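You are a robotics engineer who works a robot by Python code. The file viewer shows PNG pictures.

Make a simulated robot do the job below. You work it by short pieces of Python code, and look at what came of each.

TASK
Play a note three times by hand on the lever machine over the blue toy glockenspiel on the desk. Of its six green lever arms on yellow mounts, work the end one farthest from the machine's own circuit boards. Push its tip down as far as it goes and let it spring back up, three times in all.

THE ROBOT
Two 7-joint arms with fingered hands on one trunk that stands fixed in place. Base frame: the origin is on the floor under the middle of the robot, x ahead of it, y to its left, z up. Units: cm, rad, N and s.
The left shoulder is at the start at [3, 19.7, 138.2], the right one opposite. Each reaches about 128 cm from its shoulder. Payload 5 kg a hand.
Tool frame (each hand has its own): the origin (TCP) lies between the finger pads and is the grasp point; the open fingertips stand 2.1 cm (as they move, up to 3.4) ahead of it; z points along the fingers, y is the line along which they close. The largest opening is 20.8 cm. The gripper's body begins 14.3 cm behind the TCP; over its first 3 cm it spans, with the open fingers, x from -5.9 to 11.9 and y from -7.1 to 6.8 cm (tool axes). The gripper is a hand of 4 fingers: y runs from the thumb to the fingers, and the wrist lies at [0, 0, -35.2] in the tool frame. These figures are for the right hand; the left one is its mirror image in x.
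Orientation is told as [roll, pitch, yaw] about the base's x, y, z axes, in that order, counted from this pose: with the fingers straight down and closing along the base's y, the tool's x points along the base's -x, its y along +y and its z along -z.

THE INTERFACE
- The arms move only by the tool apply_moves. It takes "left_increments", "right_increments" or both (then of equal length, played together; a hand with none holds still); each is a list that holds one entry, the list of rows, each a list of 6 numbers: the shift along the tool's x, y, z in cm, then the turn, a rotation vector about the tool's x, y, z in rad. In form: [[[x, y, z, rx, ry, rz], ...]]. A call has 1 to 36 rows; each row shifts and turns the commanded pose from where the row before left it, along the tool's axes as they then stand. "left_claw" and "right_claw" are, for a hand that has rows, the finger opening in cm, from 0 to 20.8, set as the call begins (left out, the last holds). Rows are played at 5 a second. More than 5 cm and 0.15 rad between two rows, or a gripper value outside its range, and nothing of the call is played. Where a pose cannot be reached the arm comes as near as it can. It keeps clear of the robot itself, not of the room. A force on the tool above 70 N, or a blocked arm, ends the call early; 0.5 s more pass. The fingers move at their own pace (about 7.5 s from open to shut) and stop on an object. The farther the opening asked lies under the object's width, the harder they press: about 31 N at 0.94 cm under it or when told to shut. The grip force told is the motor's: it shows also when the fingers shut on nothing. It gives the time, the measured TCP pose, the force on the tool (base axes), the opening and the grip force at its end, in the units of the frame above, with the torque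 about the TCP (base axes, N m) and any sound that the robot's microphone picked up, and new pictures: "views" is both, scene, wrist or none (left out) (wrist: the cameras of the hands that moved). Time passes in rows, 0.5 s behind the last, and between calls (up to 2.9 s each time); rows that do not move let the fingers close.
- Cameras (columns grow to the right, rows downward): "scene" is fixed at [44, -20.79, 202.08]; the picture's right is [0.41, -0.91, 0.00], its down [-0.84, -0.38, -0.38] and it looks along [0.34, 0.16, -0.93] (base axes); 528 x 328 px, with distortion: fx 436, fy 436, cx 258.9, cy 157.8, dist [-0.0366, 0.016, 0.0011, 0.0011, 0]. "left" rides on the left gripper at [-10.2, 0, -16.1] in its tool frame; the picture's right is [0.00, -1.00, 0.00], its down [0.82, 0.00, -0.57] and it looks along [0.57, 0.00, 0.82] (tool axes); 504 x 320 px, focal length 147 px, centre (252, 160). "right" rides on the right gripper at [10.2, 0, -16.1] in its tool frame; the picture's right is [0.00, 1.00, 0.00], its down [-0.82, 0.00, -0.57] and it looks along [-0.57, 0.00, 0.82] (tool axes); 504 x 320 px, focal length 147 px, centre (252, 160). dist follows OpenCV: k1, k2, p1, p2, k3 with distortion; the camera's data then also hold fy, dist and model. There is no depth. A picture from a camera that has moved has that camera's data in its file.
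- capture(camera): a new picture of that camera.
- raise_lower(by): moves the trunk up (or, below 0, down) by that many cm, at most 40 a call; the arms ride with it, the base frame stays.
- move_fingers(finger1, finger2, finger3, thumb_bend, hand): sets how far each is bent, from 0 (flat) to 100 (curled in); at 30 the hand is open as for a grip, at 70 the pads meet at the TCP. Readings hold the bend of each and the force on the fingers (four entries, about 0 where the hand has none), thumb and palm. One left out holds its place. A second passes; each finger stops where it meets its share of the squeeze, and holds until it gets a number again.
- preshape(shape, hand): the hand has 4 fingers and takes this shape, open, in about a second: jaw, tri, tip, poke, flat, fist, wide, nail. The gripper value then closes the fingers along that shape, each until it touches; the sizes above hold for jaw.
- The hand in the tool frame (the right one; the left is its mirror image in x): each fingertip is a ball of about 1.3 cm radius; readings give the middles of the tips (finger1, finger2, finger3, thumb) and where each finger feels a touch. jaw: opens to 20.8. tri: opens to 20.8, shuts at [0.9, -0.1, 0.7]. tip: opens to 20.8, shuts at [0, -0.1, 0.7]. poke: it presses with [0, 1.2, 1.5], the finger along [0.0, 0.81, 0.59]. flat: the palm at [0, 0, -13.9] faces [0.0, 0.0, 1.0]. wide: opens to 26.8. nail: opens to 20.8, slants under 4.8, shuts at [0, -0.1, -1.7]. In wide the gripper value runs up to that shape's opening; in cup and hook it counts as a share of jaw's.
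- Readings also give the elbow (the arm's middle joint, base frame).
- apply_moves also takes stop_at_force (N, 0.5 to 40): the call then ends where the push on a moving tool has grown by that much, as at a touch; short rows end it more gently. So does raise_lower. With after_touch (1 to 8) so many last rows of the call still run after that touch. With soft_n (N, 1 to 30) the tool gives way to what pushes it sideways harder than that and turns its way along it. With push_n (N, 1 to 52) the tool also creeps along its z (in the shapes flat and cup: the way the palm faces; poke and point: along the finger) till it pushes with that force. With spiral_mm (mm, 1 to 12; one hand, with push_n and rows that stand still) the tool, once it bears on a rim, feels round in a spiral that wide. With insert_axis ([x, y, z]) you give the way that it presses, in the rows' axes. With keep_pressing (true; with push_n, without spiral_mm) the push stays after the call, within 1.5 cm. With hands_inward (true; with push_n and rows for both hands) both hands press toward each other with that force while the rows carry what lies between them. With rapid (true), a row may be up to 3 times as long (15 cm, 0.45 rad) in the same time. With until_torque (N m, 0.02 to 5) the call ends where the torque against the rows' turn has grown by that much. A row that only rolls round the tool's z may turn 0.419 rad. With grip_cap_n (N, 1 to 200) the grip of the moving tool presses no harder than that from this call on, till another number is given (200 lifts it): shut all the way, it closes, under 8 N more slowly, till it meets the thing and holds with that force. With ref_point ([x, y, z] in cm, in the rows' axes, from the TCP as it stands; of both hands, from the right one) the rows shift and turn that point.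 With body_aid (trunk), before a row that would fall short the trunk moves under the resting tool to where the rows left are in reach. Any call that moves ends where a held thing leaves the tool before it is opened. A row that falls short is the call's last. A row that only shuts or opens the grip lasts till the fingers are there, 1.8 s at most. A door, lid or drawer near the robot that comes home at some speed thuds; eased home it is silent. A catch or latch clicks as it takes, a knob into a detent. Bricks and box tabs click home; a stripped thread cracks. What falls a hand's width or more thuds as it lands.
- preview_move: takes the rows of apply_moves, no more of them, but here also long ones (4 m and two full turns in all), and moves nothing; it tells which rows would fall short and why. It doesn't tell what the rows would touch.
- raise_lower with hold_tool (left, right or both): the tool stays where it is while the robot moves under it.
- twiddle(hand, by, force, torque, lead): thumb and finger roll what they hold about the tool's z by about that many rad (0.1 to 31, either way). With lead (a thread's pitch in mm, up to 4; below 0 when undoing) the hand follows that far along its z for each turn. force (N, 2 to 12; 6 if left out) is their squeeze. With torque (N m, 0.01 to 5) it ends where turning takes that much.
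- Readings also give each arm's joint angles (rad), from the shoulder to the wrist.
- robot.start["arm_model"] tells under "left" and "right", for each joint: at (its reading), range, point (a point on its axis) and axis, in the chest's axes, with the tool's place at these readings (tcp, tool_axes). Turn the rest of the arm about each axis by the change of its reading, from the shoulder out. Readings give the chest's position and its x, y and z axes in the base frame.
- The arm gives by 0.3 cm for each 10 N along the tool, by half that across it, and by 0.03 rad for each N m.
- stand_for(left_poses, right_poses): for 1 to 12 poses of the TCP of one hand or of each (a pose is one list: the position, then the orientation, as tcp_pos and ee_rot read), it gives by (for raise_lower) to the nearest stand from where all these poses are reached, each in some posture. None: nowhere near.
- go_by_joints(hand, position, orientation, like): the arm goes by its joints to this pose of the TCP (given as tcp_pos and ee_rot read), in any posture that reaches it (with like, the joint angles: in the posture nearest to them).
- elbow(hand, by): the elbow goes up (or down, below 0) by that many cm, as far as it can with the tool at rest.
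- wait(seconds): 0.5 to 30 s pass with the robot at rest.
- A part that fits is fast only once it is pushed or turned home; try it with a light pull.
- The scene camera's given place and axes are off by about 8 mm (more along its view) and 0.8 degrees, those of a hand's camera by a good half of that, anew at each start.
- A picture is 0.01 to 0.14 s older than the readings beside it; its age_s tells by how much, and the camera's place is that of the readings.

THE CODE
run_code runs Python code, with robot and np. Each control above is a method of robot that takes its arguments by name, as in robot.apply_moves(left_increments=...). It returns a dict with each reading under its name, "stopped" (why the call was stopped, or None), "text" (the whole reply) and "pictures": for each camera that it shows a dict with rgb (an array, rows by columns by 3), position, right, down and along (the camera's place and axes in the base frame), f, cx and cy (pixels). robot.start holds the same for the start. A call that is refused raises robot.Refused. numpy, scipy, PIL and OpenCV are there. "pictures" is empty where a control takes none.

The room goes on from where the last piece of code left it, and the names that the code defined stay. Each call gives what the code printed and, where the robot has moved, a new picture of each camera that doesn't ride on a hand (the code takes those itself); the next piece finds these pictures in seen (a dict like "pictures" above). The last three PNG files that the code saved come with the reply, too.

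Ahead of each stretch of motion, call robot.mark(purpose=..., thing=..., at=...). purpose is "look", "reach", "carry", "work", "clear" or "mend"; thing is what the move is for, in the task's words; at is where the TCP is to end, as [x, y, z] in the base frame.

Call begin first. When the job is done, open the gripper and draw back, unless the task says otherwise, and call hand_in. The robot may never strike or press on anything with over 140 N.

Request:
begin()

```text
The code runs in /workdir/runs/start0.
time: 0.0
left_tcp_pos: [71.4, 24.27, 105.35]
left_ee_rot: [0.0, 0.002, 0.0]
left_wrist_force: [-0.2, -0.2, -0.2]
left_torque: [-0.01, 0.03, -0.05]
left_finger_gap: 20.78
left_grip_force: 0.1
left_shape: jaw
left_bend: [30.0, 30.0, 30.0, 30.0]
left_finger forces: [0.0, 0.1, 0.1, 0.0, 0.0, 0.0]
left_fingertips: [[-3.75, 11.7, 0.79], [0.01, 11.65, 0.76], [3.69, 11.69, 0.79], [-0.02, -12.03, 0.6]]
left_joint angles: [-0.058, 0.716, -0.15, 1.681, -0.368, 0.763, 1.784]
left_elbow: [37.38, 30.07, 170.17]
right_tcp_pos: [77.61, -37.79, 98.09]
right_ee_rot: [-0.001, 0.001, 0.0]
right_wrist_force: [-0.3, -0.7, -0.1]
right_torque: [0.04, 0.02, 0.01]
right_finger_gap: 20.8
right_grip_force: 0.1
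right_shape: jaw
right_bend: [30.0, 30.0, 30.0, 30.0]
right_finger forces: [0.0, 0.0, 0.0, 0.0, 0.0, 0.0]
right_fingertips: [[3.72, 11.6, 0.85], [-0.03, 11.55, 0.86], [-3.77, 11.61, 0.85], [0.03, -11.88, 0.55]]
right_joint angles: [0.276, 0.883, 0.052, 1.384, -0.515, 0.85, -1.478]
right_elbow: [41.23, -38.81, 160.05]
trunk travel left (down, up): [-23.5, 25.5]
chest position: [0.8, -0.06, 138.07]
chest axes: [[1.0, -0.0002, -0.0047], [0.0002, 1.0, 0.0004], [0.0047, -0.0004, 1.0]]
at 0 s; pictures: scene
```

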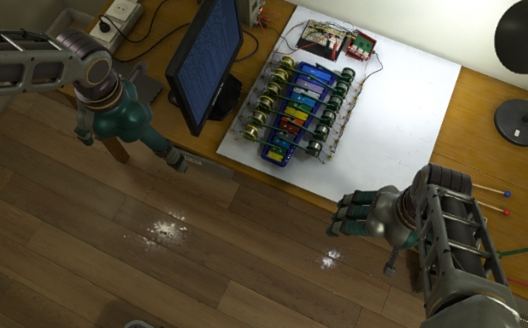

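```python
from PIL import Image
import cv2
print(robot.start.keys())
print(robot.start['arm_model'])
P={}
for c in ['scene','left','right']:
    r=robot.capture(camera=c)
    P[c]=r['pictures'][c]
    print({k:v for k,v in P[c].items() if k!='rgb'})
im=Image.fromarray(P['scene']['rgb'])
im.crop((210,0,410,190)).resize((1200,1140),Image.BICUBIC).save('s.png')
for c in ['left','right']:
    Image.fromarray(P[c]['rgb']).resize((1512,960),Image.BICUBIC).save(c+'.png')
```

```text
dict_keys(['stopped', 'text', 'time', 'left_tcp_pos', 'left_ee_rot', 'left_wrist_force', 'left_torque', 'left_finger_gap', 'left_grip_force', 'left_shape', 'left_bend', 'left_finger forces', 'left_fingertips', 'left_joint angles', 'left_elbow', 'right_tcp_pos', 'right_ee_rot', 'right_wrist_force', 'right_torque', 'right_finger_gap', 'right_grip_force', 'right_shape', 'right_bend', 'right_finger forces', 'right_fingertips', 'right_joint angles', 'right_elbow', 'trunk travel left (down, up)', 'chest position', 'chest axes', 'pictures', 'arm_model'])
{'left': {'at': [-0.05794, 0.71471, -0.14992, 1.68145, -0.36809, 0.76184, 1.78442], 'range': [[-2.25147, 2.25147], [-1.46608, 2.05949], [-2.56563, 2.56563], [0.03491, 2.56563], [-2.86234, 2.86234], [-2.00713, 2.00713], [-3.00197, 3.00197]], 'point': [[2.43, 13.64, -16.54], [2.35, 19.75, 0.18], [11.69, 22.96, 10.59], [36.75, 29.92, 32.12], [49.52, 28.74, 24.78], [69.96, 24.33, 3.22], [70.02, 24.32, -3.78]], 'axis': [[-0.0044, 0.3433, 0.9392], [0.0595, 0.9376, -0.3425], [-0.6509, -0.2236, -0.7255], [-0.0543, 0.9669, -0.2494], [-0.6807, 0.1469, 0.7177], [0.2123, 0.9772, 0.0013], [-0.0084, 0.0005, 1.0]], 'slides': [False, False, False, False, False, False, False], 'tcp': [70.26, 24.31, -31.99], 'tool_axes': [[-1.0, 0.0003, -0.0084], [0.0003, 1.0, -0.0005], [0.0084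, -0.0005, -1.0]]}, 'right': {'at': [0.27611, 0.88261, 0.05253, 1.38474, -0.51452, 0.85067, -1.47777], 'range': [[-2.25147, 2.25147], [-1.46608, 2.05949], [-2.56563, 2.56563], [0.03491, 2.56563], [-2.86234, 2.86234], [-2.00713, 2.00713], [-3.00197, 3.00197]], 'point': [[2.43, -13.53, -16.53], [2.35, -19.63, 0.19], [12.98, -25.59, 7.77], [40.49, -38.86, 22.17], [53.79, -39.75, 15.79], [76.44, -37.66, -3.82], [76.5, -37.66, -10.82]], 'axis': [[0.0044, 0.3425, -0.9395], [0.271, 0.9039, 0.3308], [0.7407, -0.4154, 0.5281], [0.2384, 0.8974, 0.3714], [0.7543, 0.0697, -0.6528], [-0.0934, 0.9956, -0.0016], [0.0089, -0.0008, -1.0]], 'slides': [False, False, False, False, False, False, False], 'tcp': [76.75, -37.68, -39.03], 'tool_axes': [[-1.0, -0.0005, -0.0089], [-0.0005, 1.0, -0.0008], [0.0089, -0.0008, -1.0]]}}
{'position': array([ 44.  , -20.79, 202.08]), 'right': array([ 0.4141, -0.9102,  0.    ]), 'down': array([-0.8434, -0.3837, -0.376 ]), 'along': array([ 0.3423,  0.1557, -0.9266]), 'f': 436.0, 'cx': 258.9, 'cy': 157.8, 'fy': 436.0, 'dist': array([-0.0366,  0.016 ,  0.0011,  0.0011,  0.    ]), 'model': 'radial', 'age_s': 0.069}
{'position': array([ 81.57,  24.25, 121.28]), 'right': array([ 3.6e-03, -1.0e+00,  4.0e-04]), 'down': array([-0.8199, -0.0028,  0.5726]), 'along': array([-0.5726, -0.0024, -0.8199]), 'f': 147.3, 'cx': 252.0, 'cy': 160.0, 'age_s': 0.023}
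{'position': array([ 67.39, -37.71, 114.22]), 'right': array([0.0023, 1.    , 0.0022]), 'down': array([ 0.8198, -0.0031,  0.5727]), 'along': array([ 5.728e-01,  5.000e-04, -8.198e-01]), 'f': 147.3, 'cx': 252.0, 'cy': 160.0, 'age_s': 0.019}
at 0 s; pictures: s.png, left.png, right.png
```

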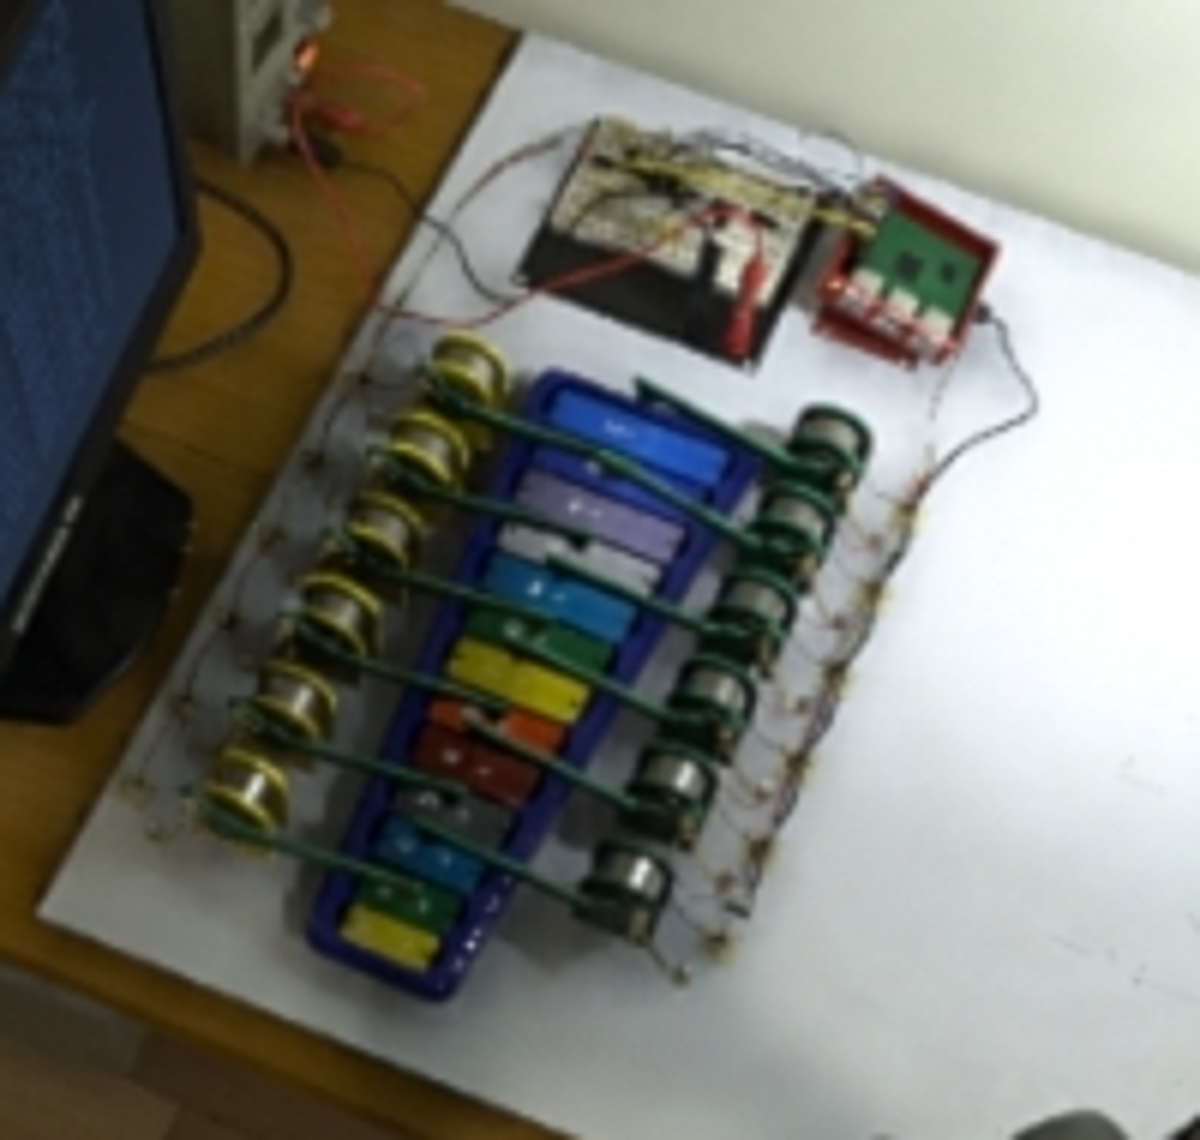

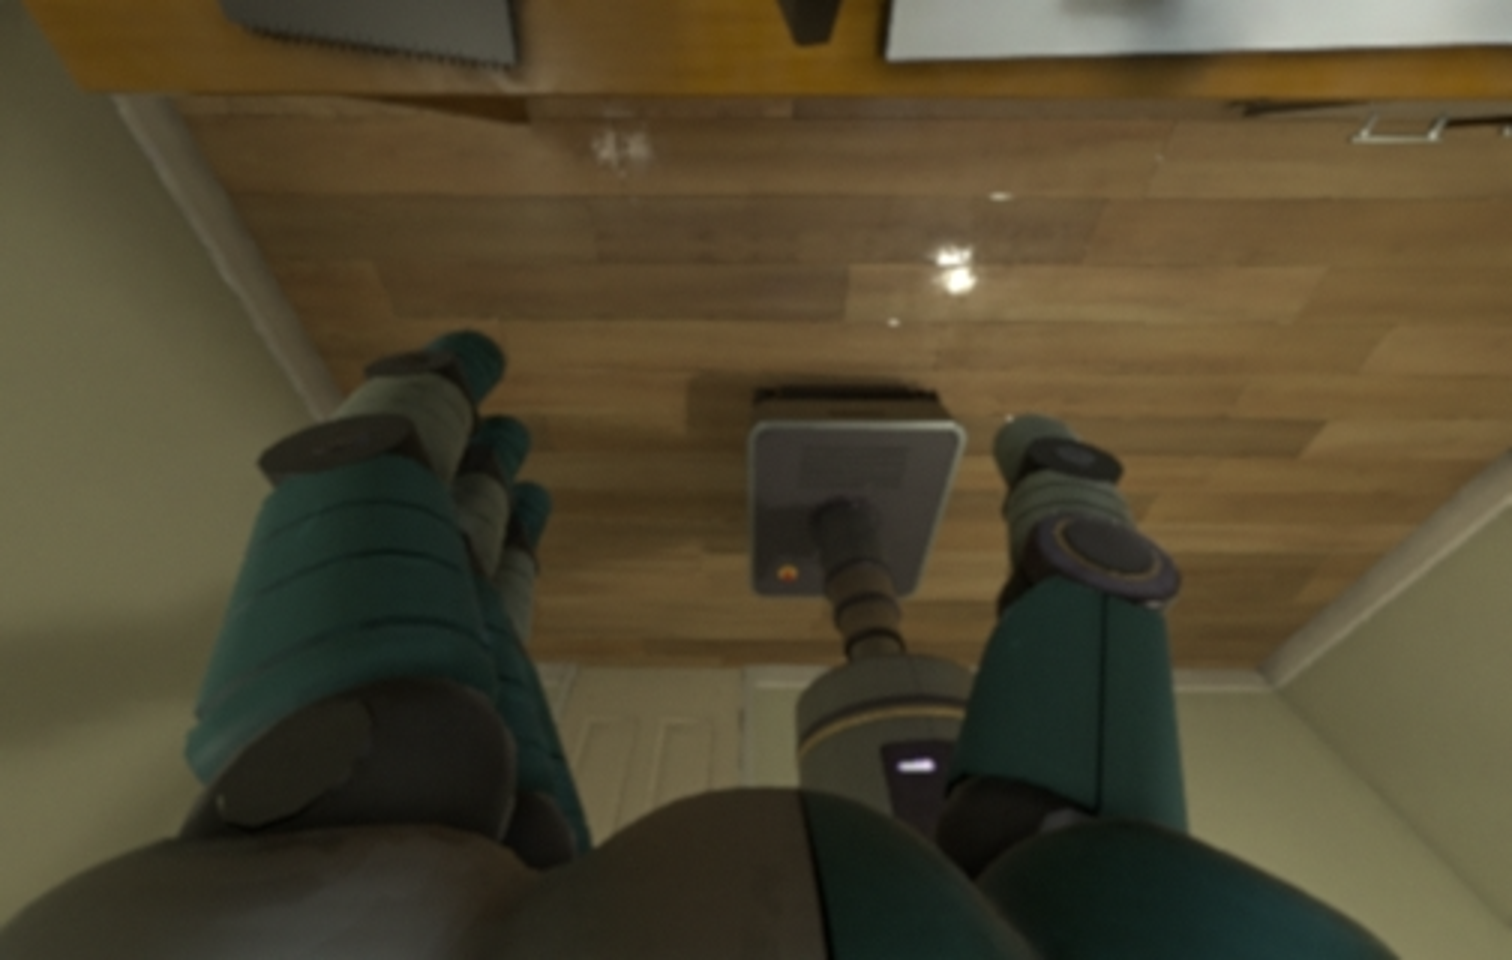

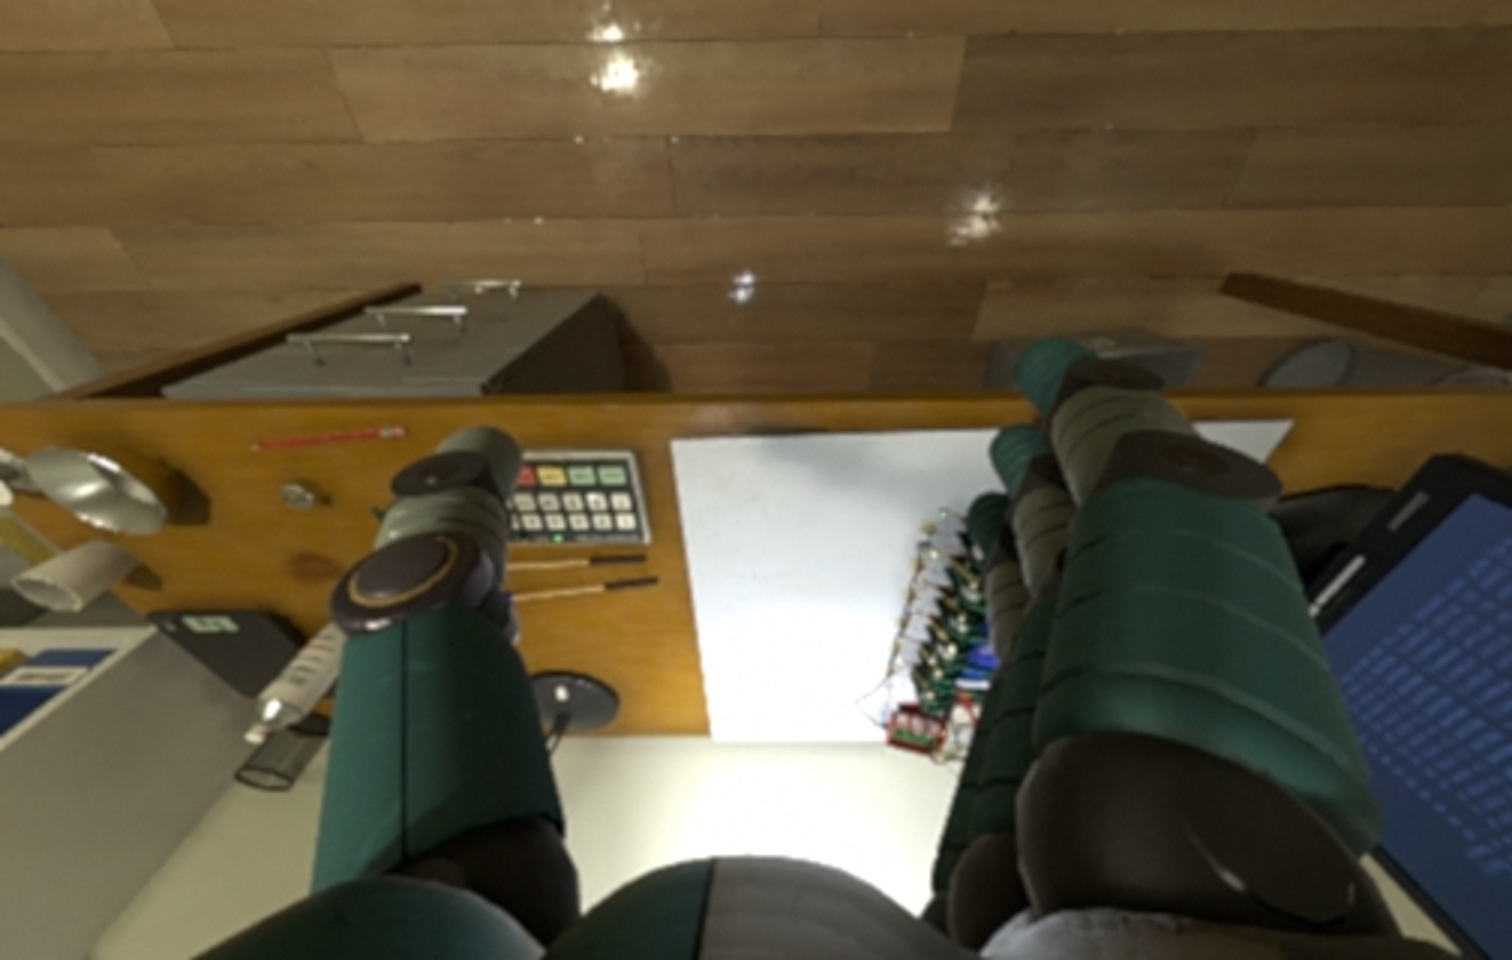

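```python
def ray(p,u,v):
    if 'dist' in p:
        K=np.array([[p['f'],0,p['cx']],[0,p.get('fy',p['f']),p['cy']],[0,0,1]])
        x,y=cv2.undistortPoints(np.array([[[u,v]]],float),K,np.array(p['dist']))[0,0]
    else:
        x,y=(u-p['cx'])/p['f'],(v-p['cy'])/p['f']
    d=np.array(p['along'])+x*np.array(p['right'])+y*np.array(p['down'])
    return np.array(p['position'],float),d/np.linalg.norm(d)
def tri(rays):
    A=np.zeros((3,3));b=np.zeros(3)
    for o,d in rays:
        M=np.eye(3)-np.outer(d,d);A+=M;b+=M@o
    X=np.linalg.solve(A,b)
    return X,[np.linalg.norm(np.cross(X-o,d)) for o,d in rays]
def atz(p,u,v,z):
    o,d=ray(p,u,v);return o+d*(z-o[2])/d[2]
def proj(p,X):
    q=np.array(X)-p['position'];x,y,z=q@p['right'],q@p['down'],q@p['along'];x/=z;y/=z
    if 'dist' in p:
        k1,k2,p1,p2,k3=p['dist'];r2=x*x+y*y;k=1+k1*r2+k2*r2*r2
        x,y=x*k+2*p1*x*y+p2*(r2+2*x*x),y*k+p1*(r2+2*y*y)+2*p2*x*y
    return np.array([p['cx']+p['f']*x,p['cy']+p['f']*y])
np.set_printoptions(precision=2,suppress=True)
X,e=tri([ray(P['scene'],215.8,151.6),ray(P['left'],295.5,19.6),ray(P['right'],430.8,139.6)]);print(X,e)
for z in [X[2],X[2]+4,X[2]+8,X[2]+12]:
    print(z,atz(P['scene'],279.5,148,z),atz(P['scene'],245,135.5,z))
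def crop(p,box,s,name):
    Image.fromarray(p['rgb']).crop(box).resize(((box[2]-box[0])*s,(box[3]-box[1])*s),Image.LANCZOS).save(name)
crop(P['scene'],(232,105,332,175),14,'s.png')
crop(P['scene'],(0,0,528,328),3,'s2.png')
```

```text
[87.67 14.24 75.49] [np.float64(0.7309245098691945), np.float64(0.9407914450283689), np.float64(0.5335308163048186)]
75.4901177091649 [96.51 -4.06 75.49] [95.93  7.72 75.49]
79.4901177091649 [94.85 -4.59 79.49] [94.29  6.82 79.49]
83.4901177091649 [93.19 -5.12 83.49] [92.65  5.92 83.49]
87.4901177091649 [91.53 -5.65 87.49] [91.01  5.02 87.49]
at 0 s; pictures: s.png, s2.png
```

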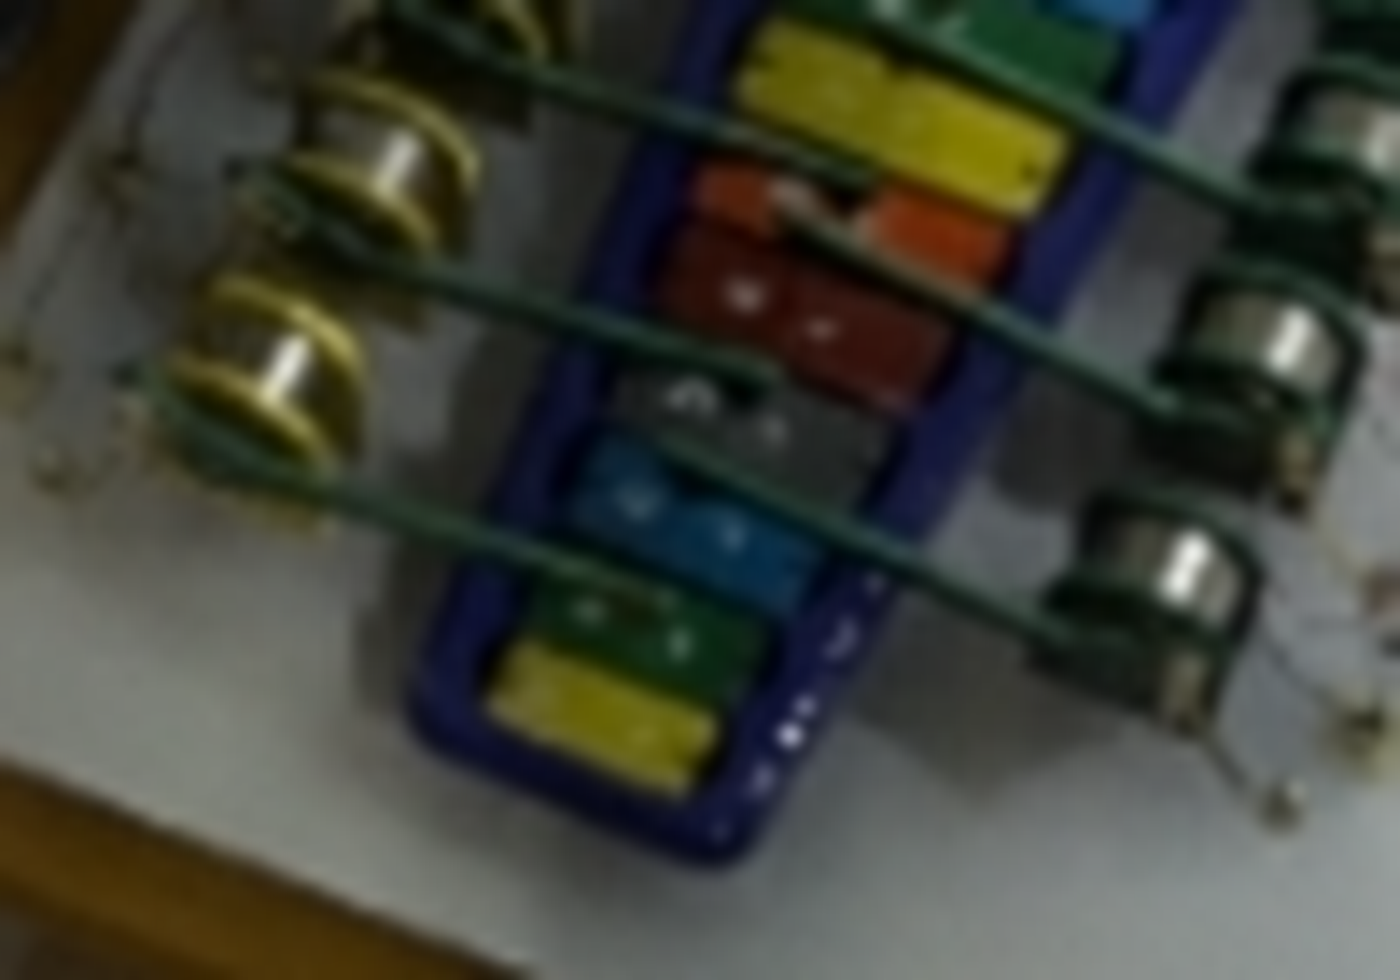

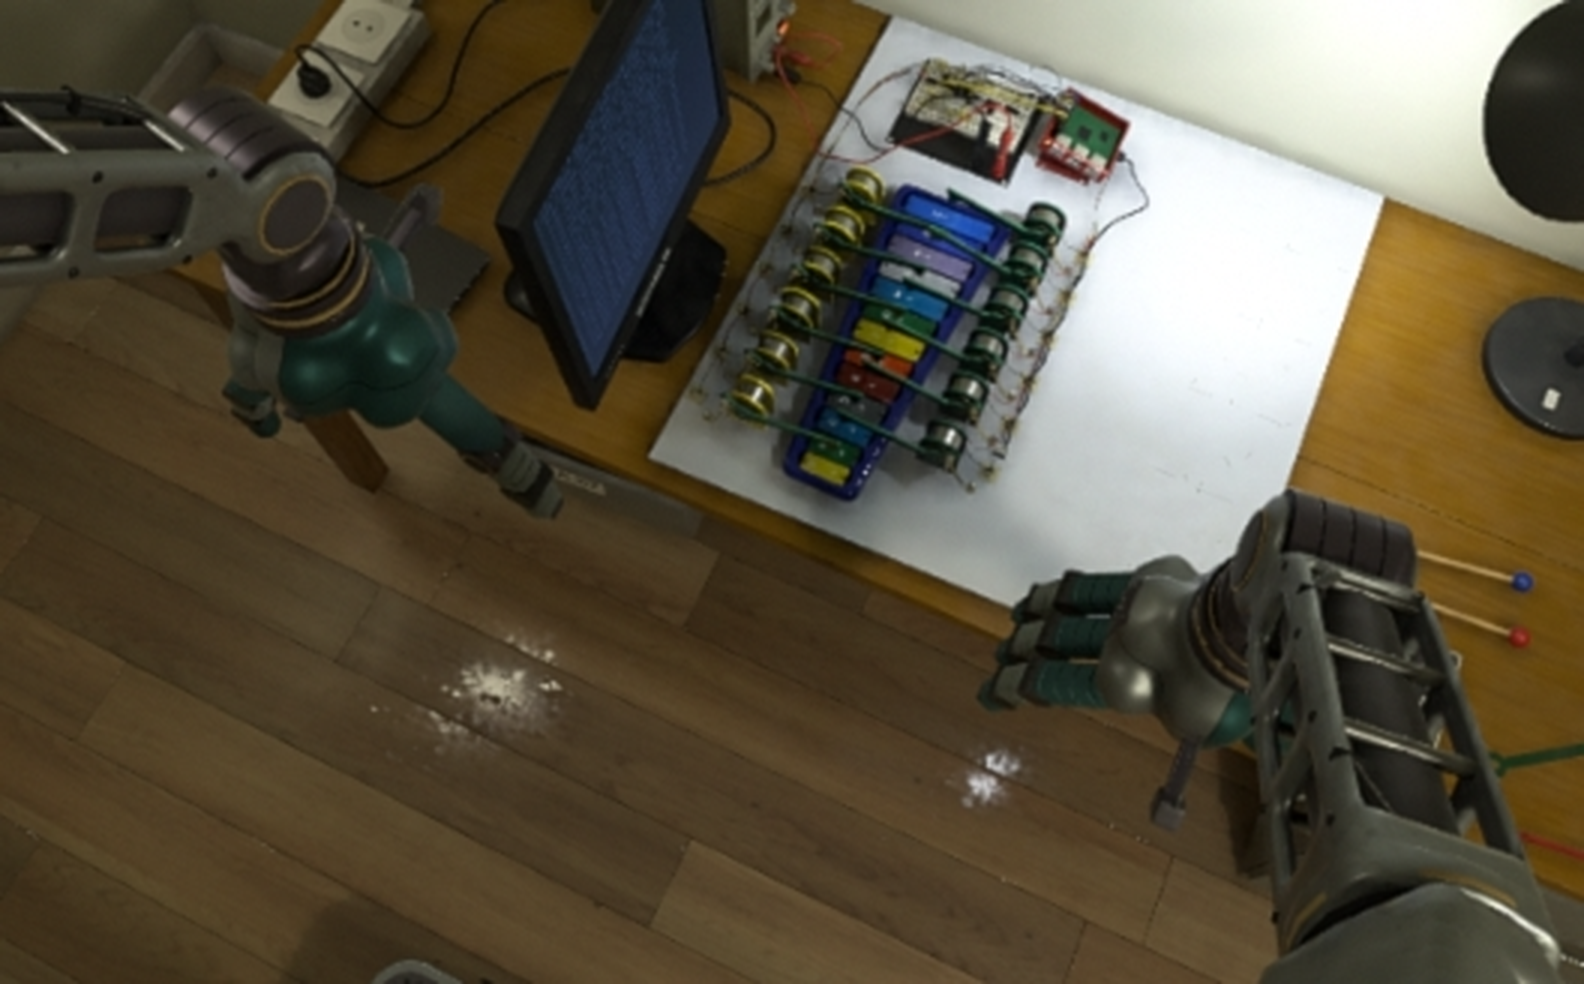

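```python
robot.mark(purpose="reach",thing="tip of the end green lever arm on a yellow mount, farthest from the circuit boards",at=[93,-6,87])
r=robot.preshape(shape='poke',hand='right');print(r['text'])
p1=robot.capture(camera='right')['pictures']['right']
s1=robot.capture(camera='scene')['pictures']['scene']
crop(p1,(0,0,504,320),3,'right.png')
crop(s1,(300,150,480,300),7,'s.png')
crop(p1,(270,130,440,270),8,'r2.png')
```

```text
time: 1.6
left_tcp_pos: [71.38, 24.28, 105.33]
left_ee_rot: [0.0, 0.002, 0.0]
left_wrist_force: [0.3, -0.2, 0.0]
left_torque: [0.03, -0.01, -0.04]
left_finger_gap: 20.78
left_grip_force: 0.1
left_shape: jaw
left_bend: [30.0, 30.0, 30.0, 30.0]
left_finger forces: [0.0, 0.0, 0.0, 0.0, 0.0, 0.1]
left_fingertips: [[-3.75, 11.7, 0.79], [0.01, 11.65, 0.76], [3.69, 11.69, 0.79], [-0.02, -12.03, 0.6]]
left_joint angles: [-0.058, 0.716, -0.15, 1.681, -0.368, 0.763, 1.784]
left_elbow: [37.38, 30.07, 170.17]
right_tcp_pos: [77.59, -37.81, 98.12]
right_ee_rot: [0.001, 0.001, 0.0]
right_wrist_force: [-1.0, -0.3, 0.0]
right_torque: [0.01, 0.0, -0.01]
right_finger_gap: 0.04
right_grip_force: 0.1
right_shape: poke
right_bend: [81.0, 78.0, 81.0, 35.0]
right_finger forces: [0.0, 0.0, 0.0, 0.1, 0.0, 0.1]
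right_fingertips: [[3.69, 1.52, -5.14], [0.05, 2.03, -4.79], [-3.72, 1.63, -4.99], [0.0, 0.4, 0.27]]
right_joint angles: [0.278, 0.881, 0.054, 1.384, -0.513, 0.852, -1.48]
right_elbow: [41.24, -38.73, 160.31]
trunk travel left (down, up): [-23.5, 25.5]
chest position: [0.79, -0.07, 138.07]
chest axes: [[1.0, 0.0, -0.0047], [0.0, 1.0, 0.0005], [0.0047, -0.0005, 1.0]]
at 2 s; pictures: scene, right.png, s.png, r2.png
```

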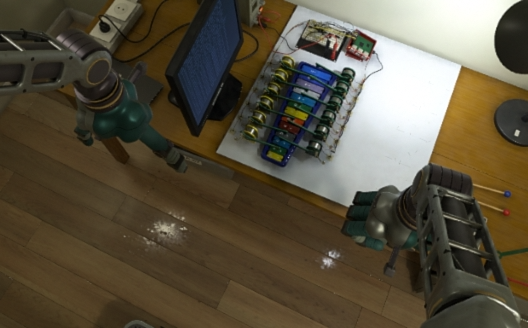

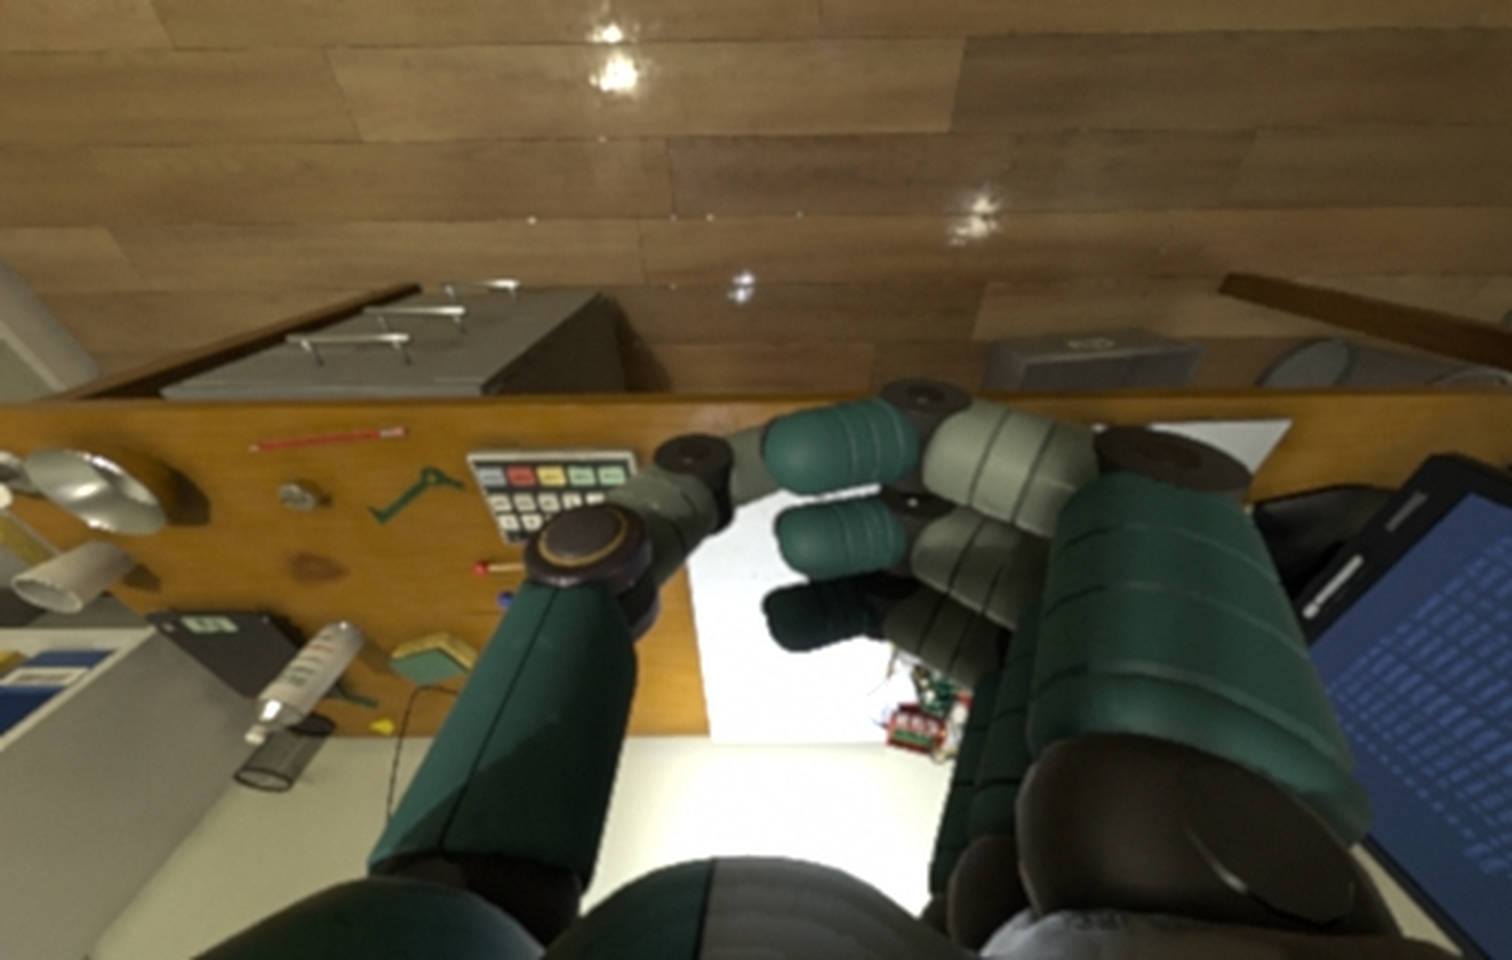

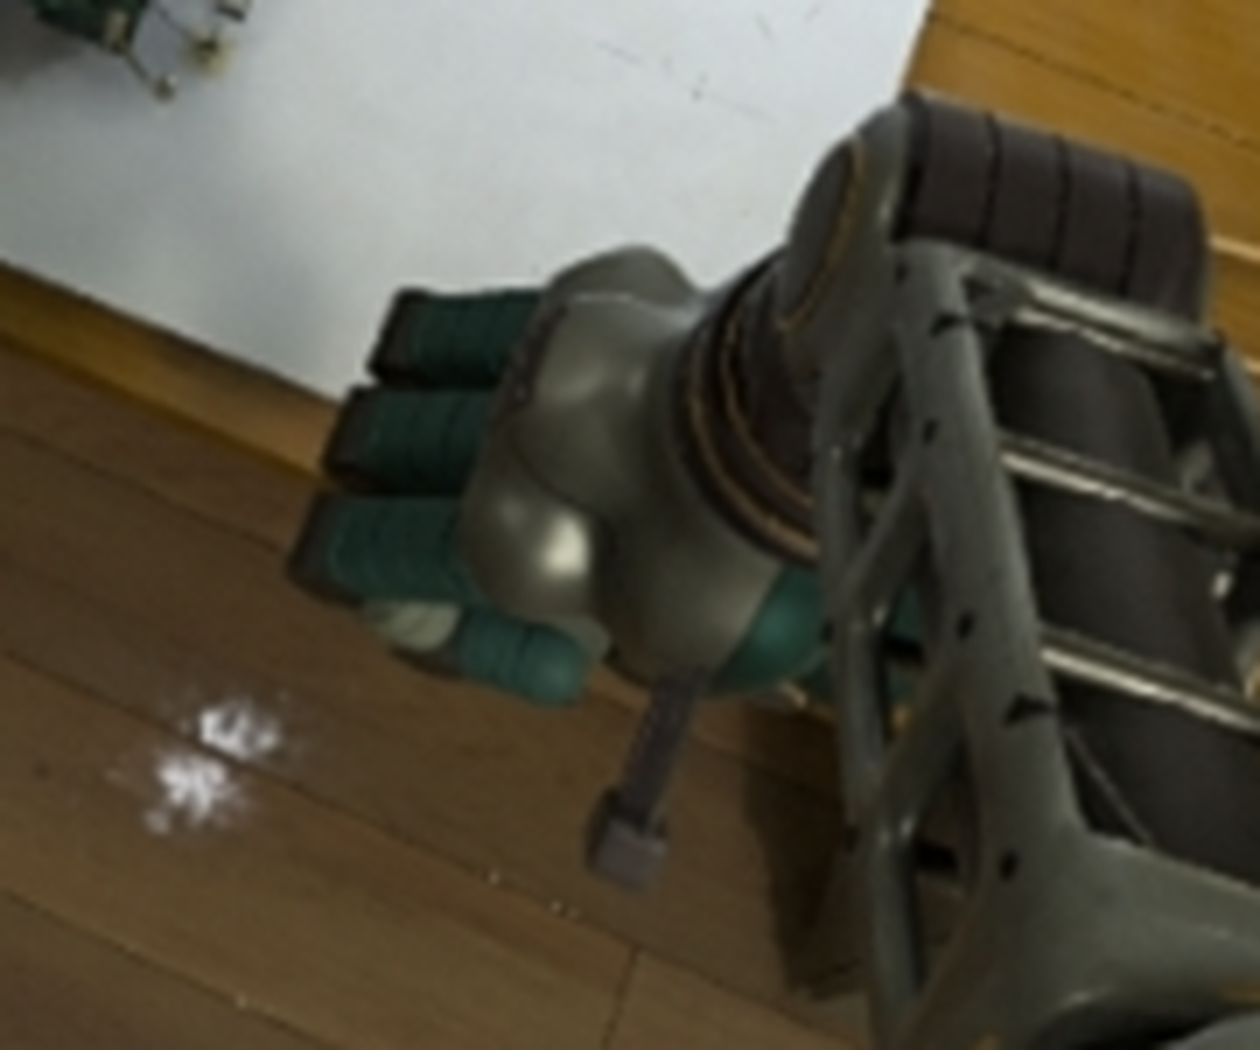

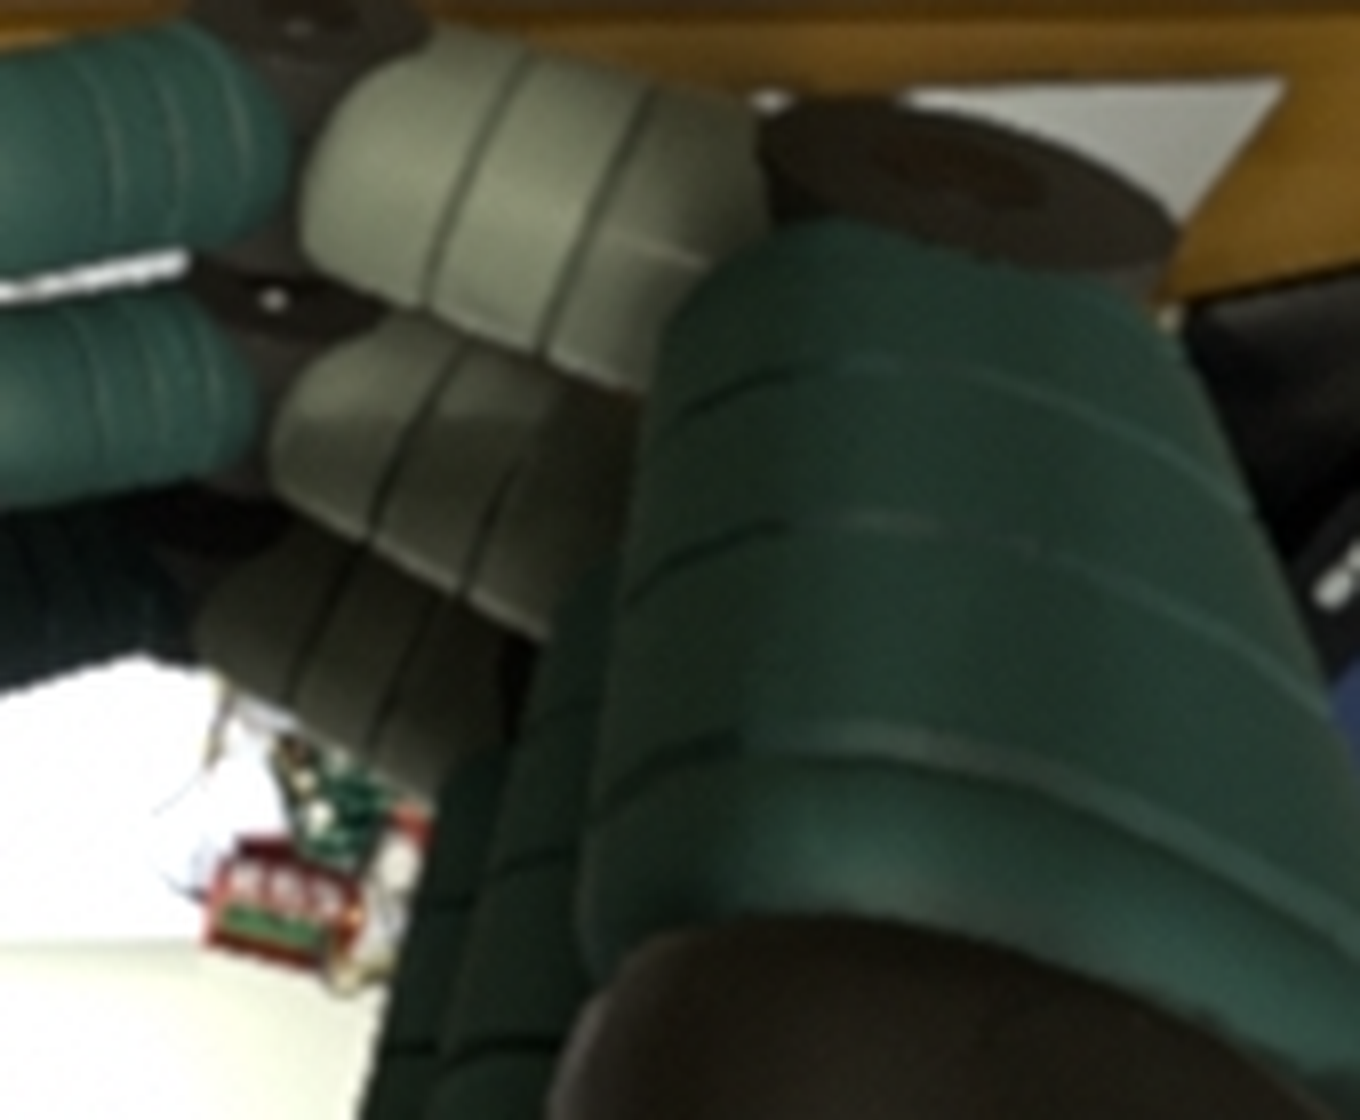

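```python
from scipy.spatial.transform import Rotation as Rot
R0=np.diag([-1.,1,-1])
def RR(e): return Rot.from_euler('xyz',e).as_matrix()@R0
def rows_to(p0,Ra,p1,Rb,n,ease=True):
    p0=np.array(p0,float);p1=np.array(p1,float)
    rv=Rot.from_matrix(Ra.T@Rb).as_rotvec();rows=[];pp=p0;Rp=Ra
    for i in range(1,n+1):
        t=i/n;s=(0.5-0.5*np.cos(np.pi*t)) if ease else t
        p=p0+(p1-p0)*s;R=Ra@Rot.from_rotvec(rv*s).as_matrix()
        rows.append([float(a) for a in np.r_[Rp.T@(p-pp),Rot.from_matrix(Rp.T@R).as_rotvec()]]);pp=p;Rp=R
    return rows
def show(r):
    print('\n'.join(l for l in r['text'].split('\n') if not l.startswith('left') and not l.startswith('chest')))
Rw=RR([0,-0.44,0])
A=[88.5,-15,96.5]
rows=rows_to(r['right_tcp_pos'],RR(r['right_ee_rot']),A,Rw,10)
pv=robot.preview_move(right_increments=[rows+rows_to(A,Rw,[93,-5,90],Rw,4)+rows_to([93,-5,90],Rw,[94.5,-4,80],Rw,4)])
print(pv['text'] if isinstance(pv,dict) else pv)
```

```text
every row is in reach
right fingertips at the last pose, as now bent (base frame): [[88.9, -2.3, 83.2], [92.4, -1.9, 84.5], [95.6, -2.3, 86.3], [94.6, -3.5, 79.9]]
at 2 s; pictures: scene
```

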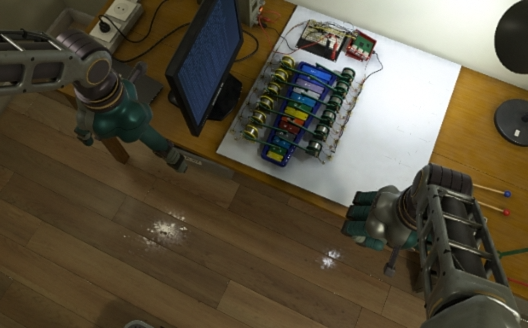

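```python
r1=r
robot.mark(purpose="reach",thing="tip of the end green lever arm on a yellow mount, farthest from the circuit boards",at=A)
r2=robot.apply_moves(right_increments=[rows]);show(r2)
p2=robot.capture(camera='right')['pictures']['right']
s2=robot.capture(camera='scene')['pictures']['scene']
print({k:v for k,v in p2.items() if k!='rgb'})
crop(p2,(0,0,504,320),3,'right.png')
crop(s2,(220,90,400,240),7,'s.png')
crop(p2,(240,70,380,160),10,'r2.png')
```

```text
time: 4.9
right_tcp_pos: [88.49, -14.97, 96.6]
right_ee_rot: [-0.005, -0.442, -0.002]
right_wrist_force: [0.9, 0.0, 0.7]
right_torque: [-0.03, 0.03, -0.01]
right_finger_gap: 0.04
right_grip_force: 0.1
right_shape: poke
right_bend: [81.0, 81.0, 81.0, 34.0]
right_finger forces: [0.1, 0.0, 0.1, 0.0, 0.0, 0.0]
right_fingertips: [[3.72, 1.81, -5.29], [-0.07, 1.75, -5.32], [-3.7, 1.74, -5.27], [0.04, -0.02, 0.61]]
right_joint angles: [-0.216, 0.983, -0.284, 1.592, -0.698, 0.202, -0.883]
right_elbow: [44.48, -20.28, 162.51]
right joints allow a turn about the tool's z of: [5.411, -2.443]
trunk travel left (down, up): [-23.5, 25.5]
{'position': array([ 72.28, -14.85, 106.78]), 'right': array([ 0.01,  1.  , -0.  ]), 'down': array([0.5 , 0.  , 0.87]), 'along': array([ 0.87, -0.01, -0.5 ]), 'f': 147.3, 'cx': 252.0, 'cy': 160.0, 'age_s': 0.014}
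at 5 s; pictures: scene, right.png, s.png, r2.png
```

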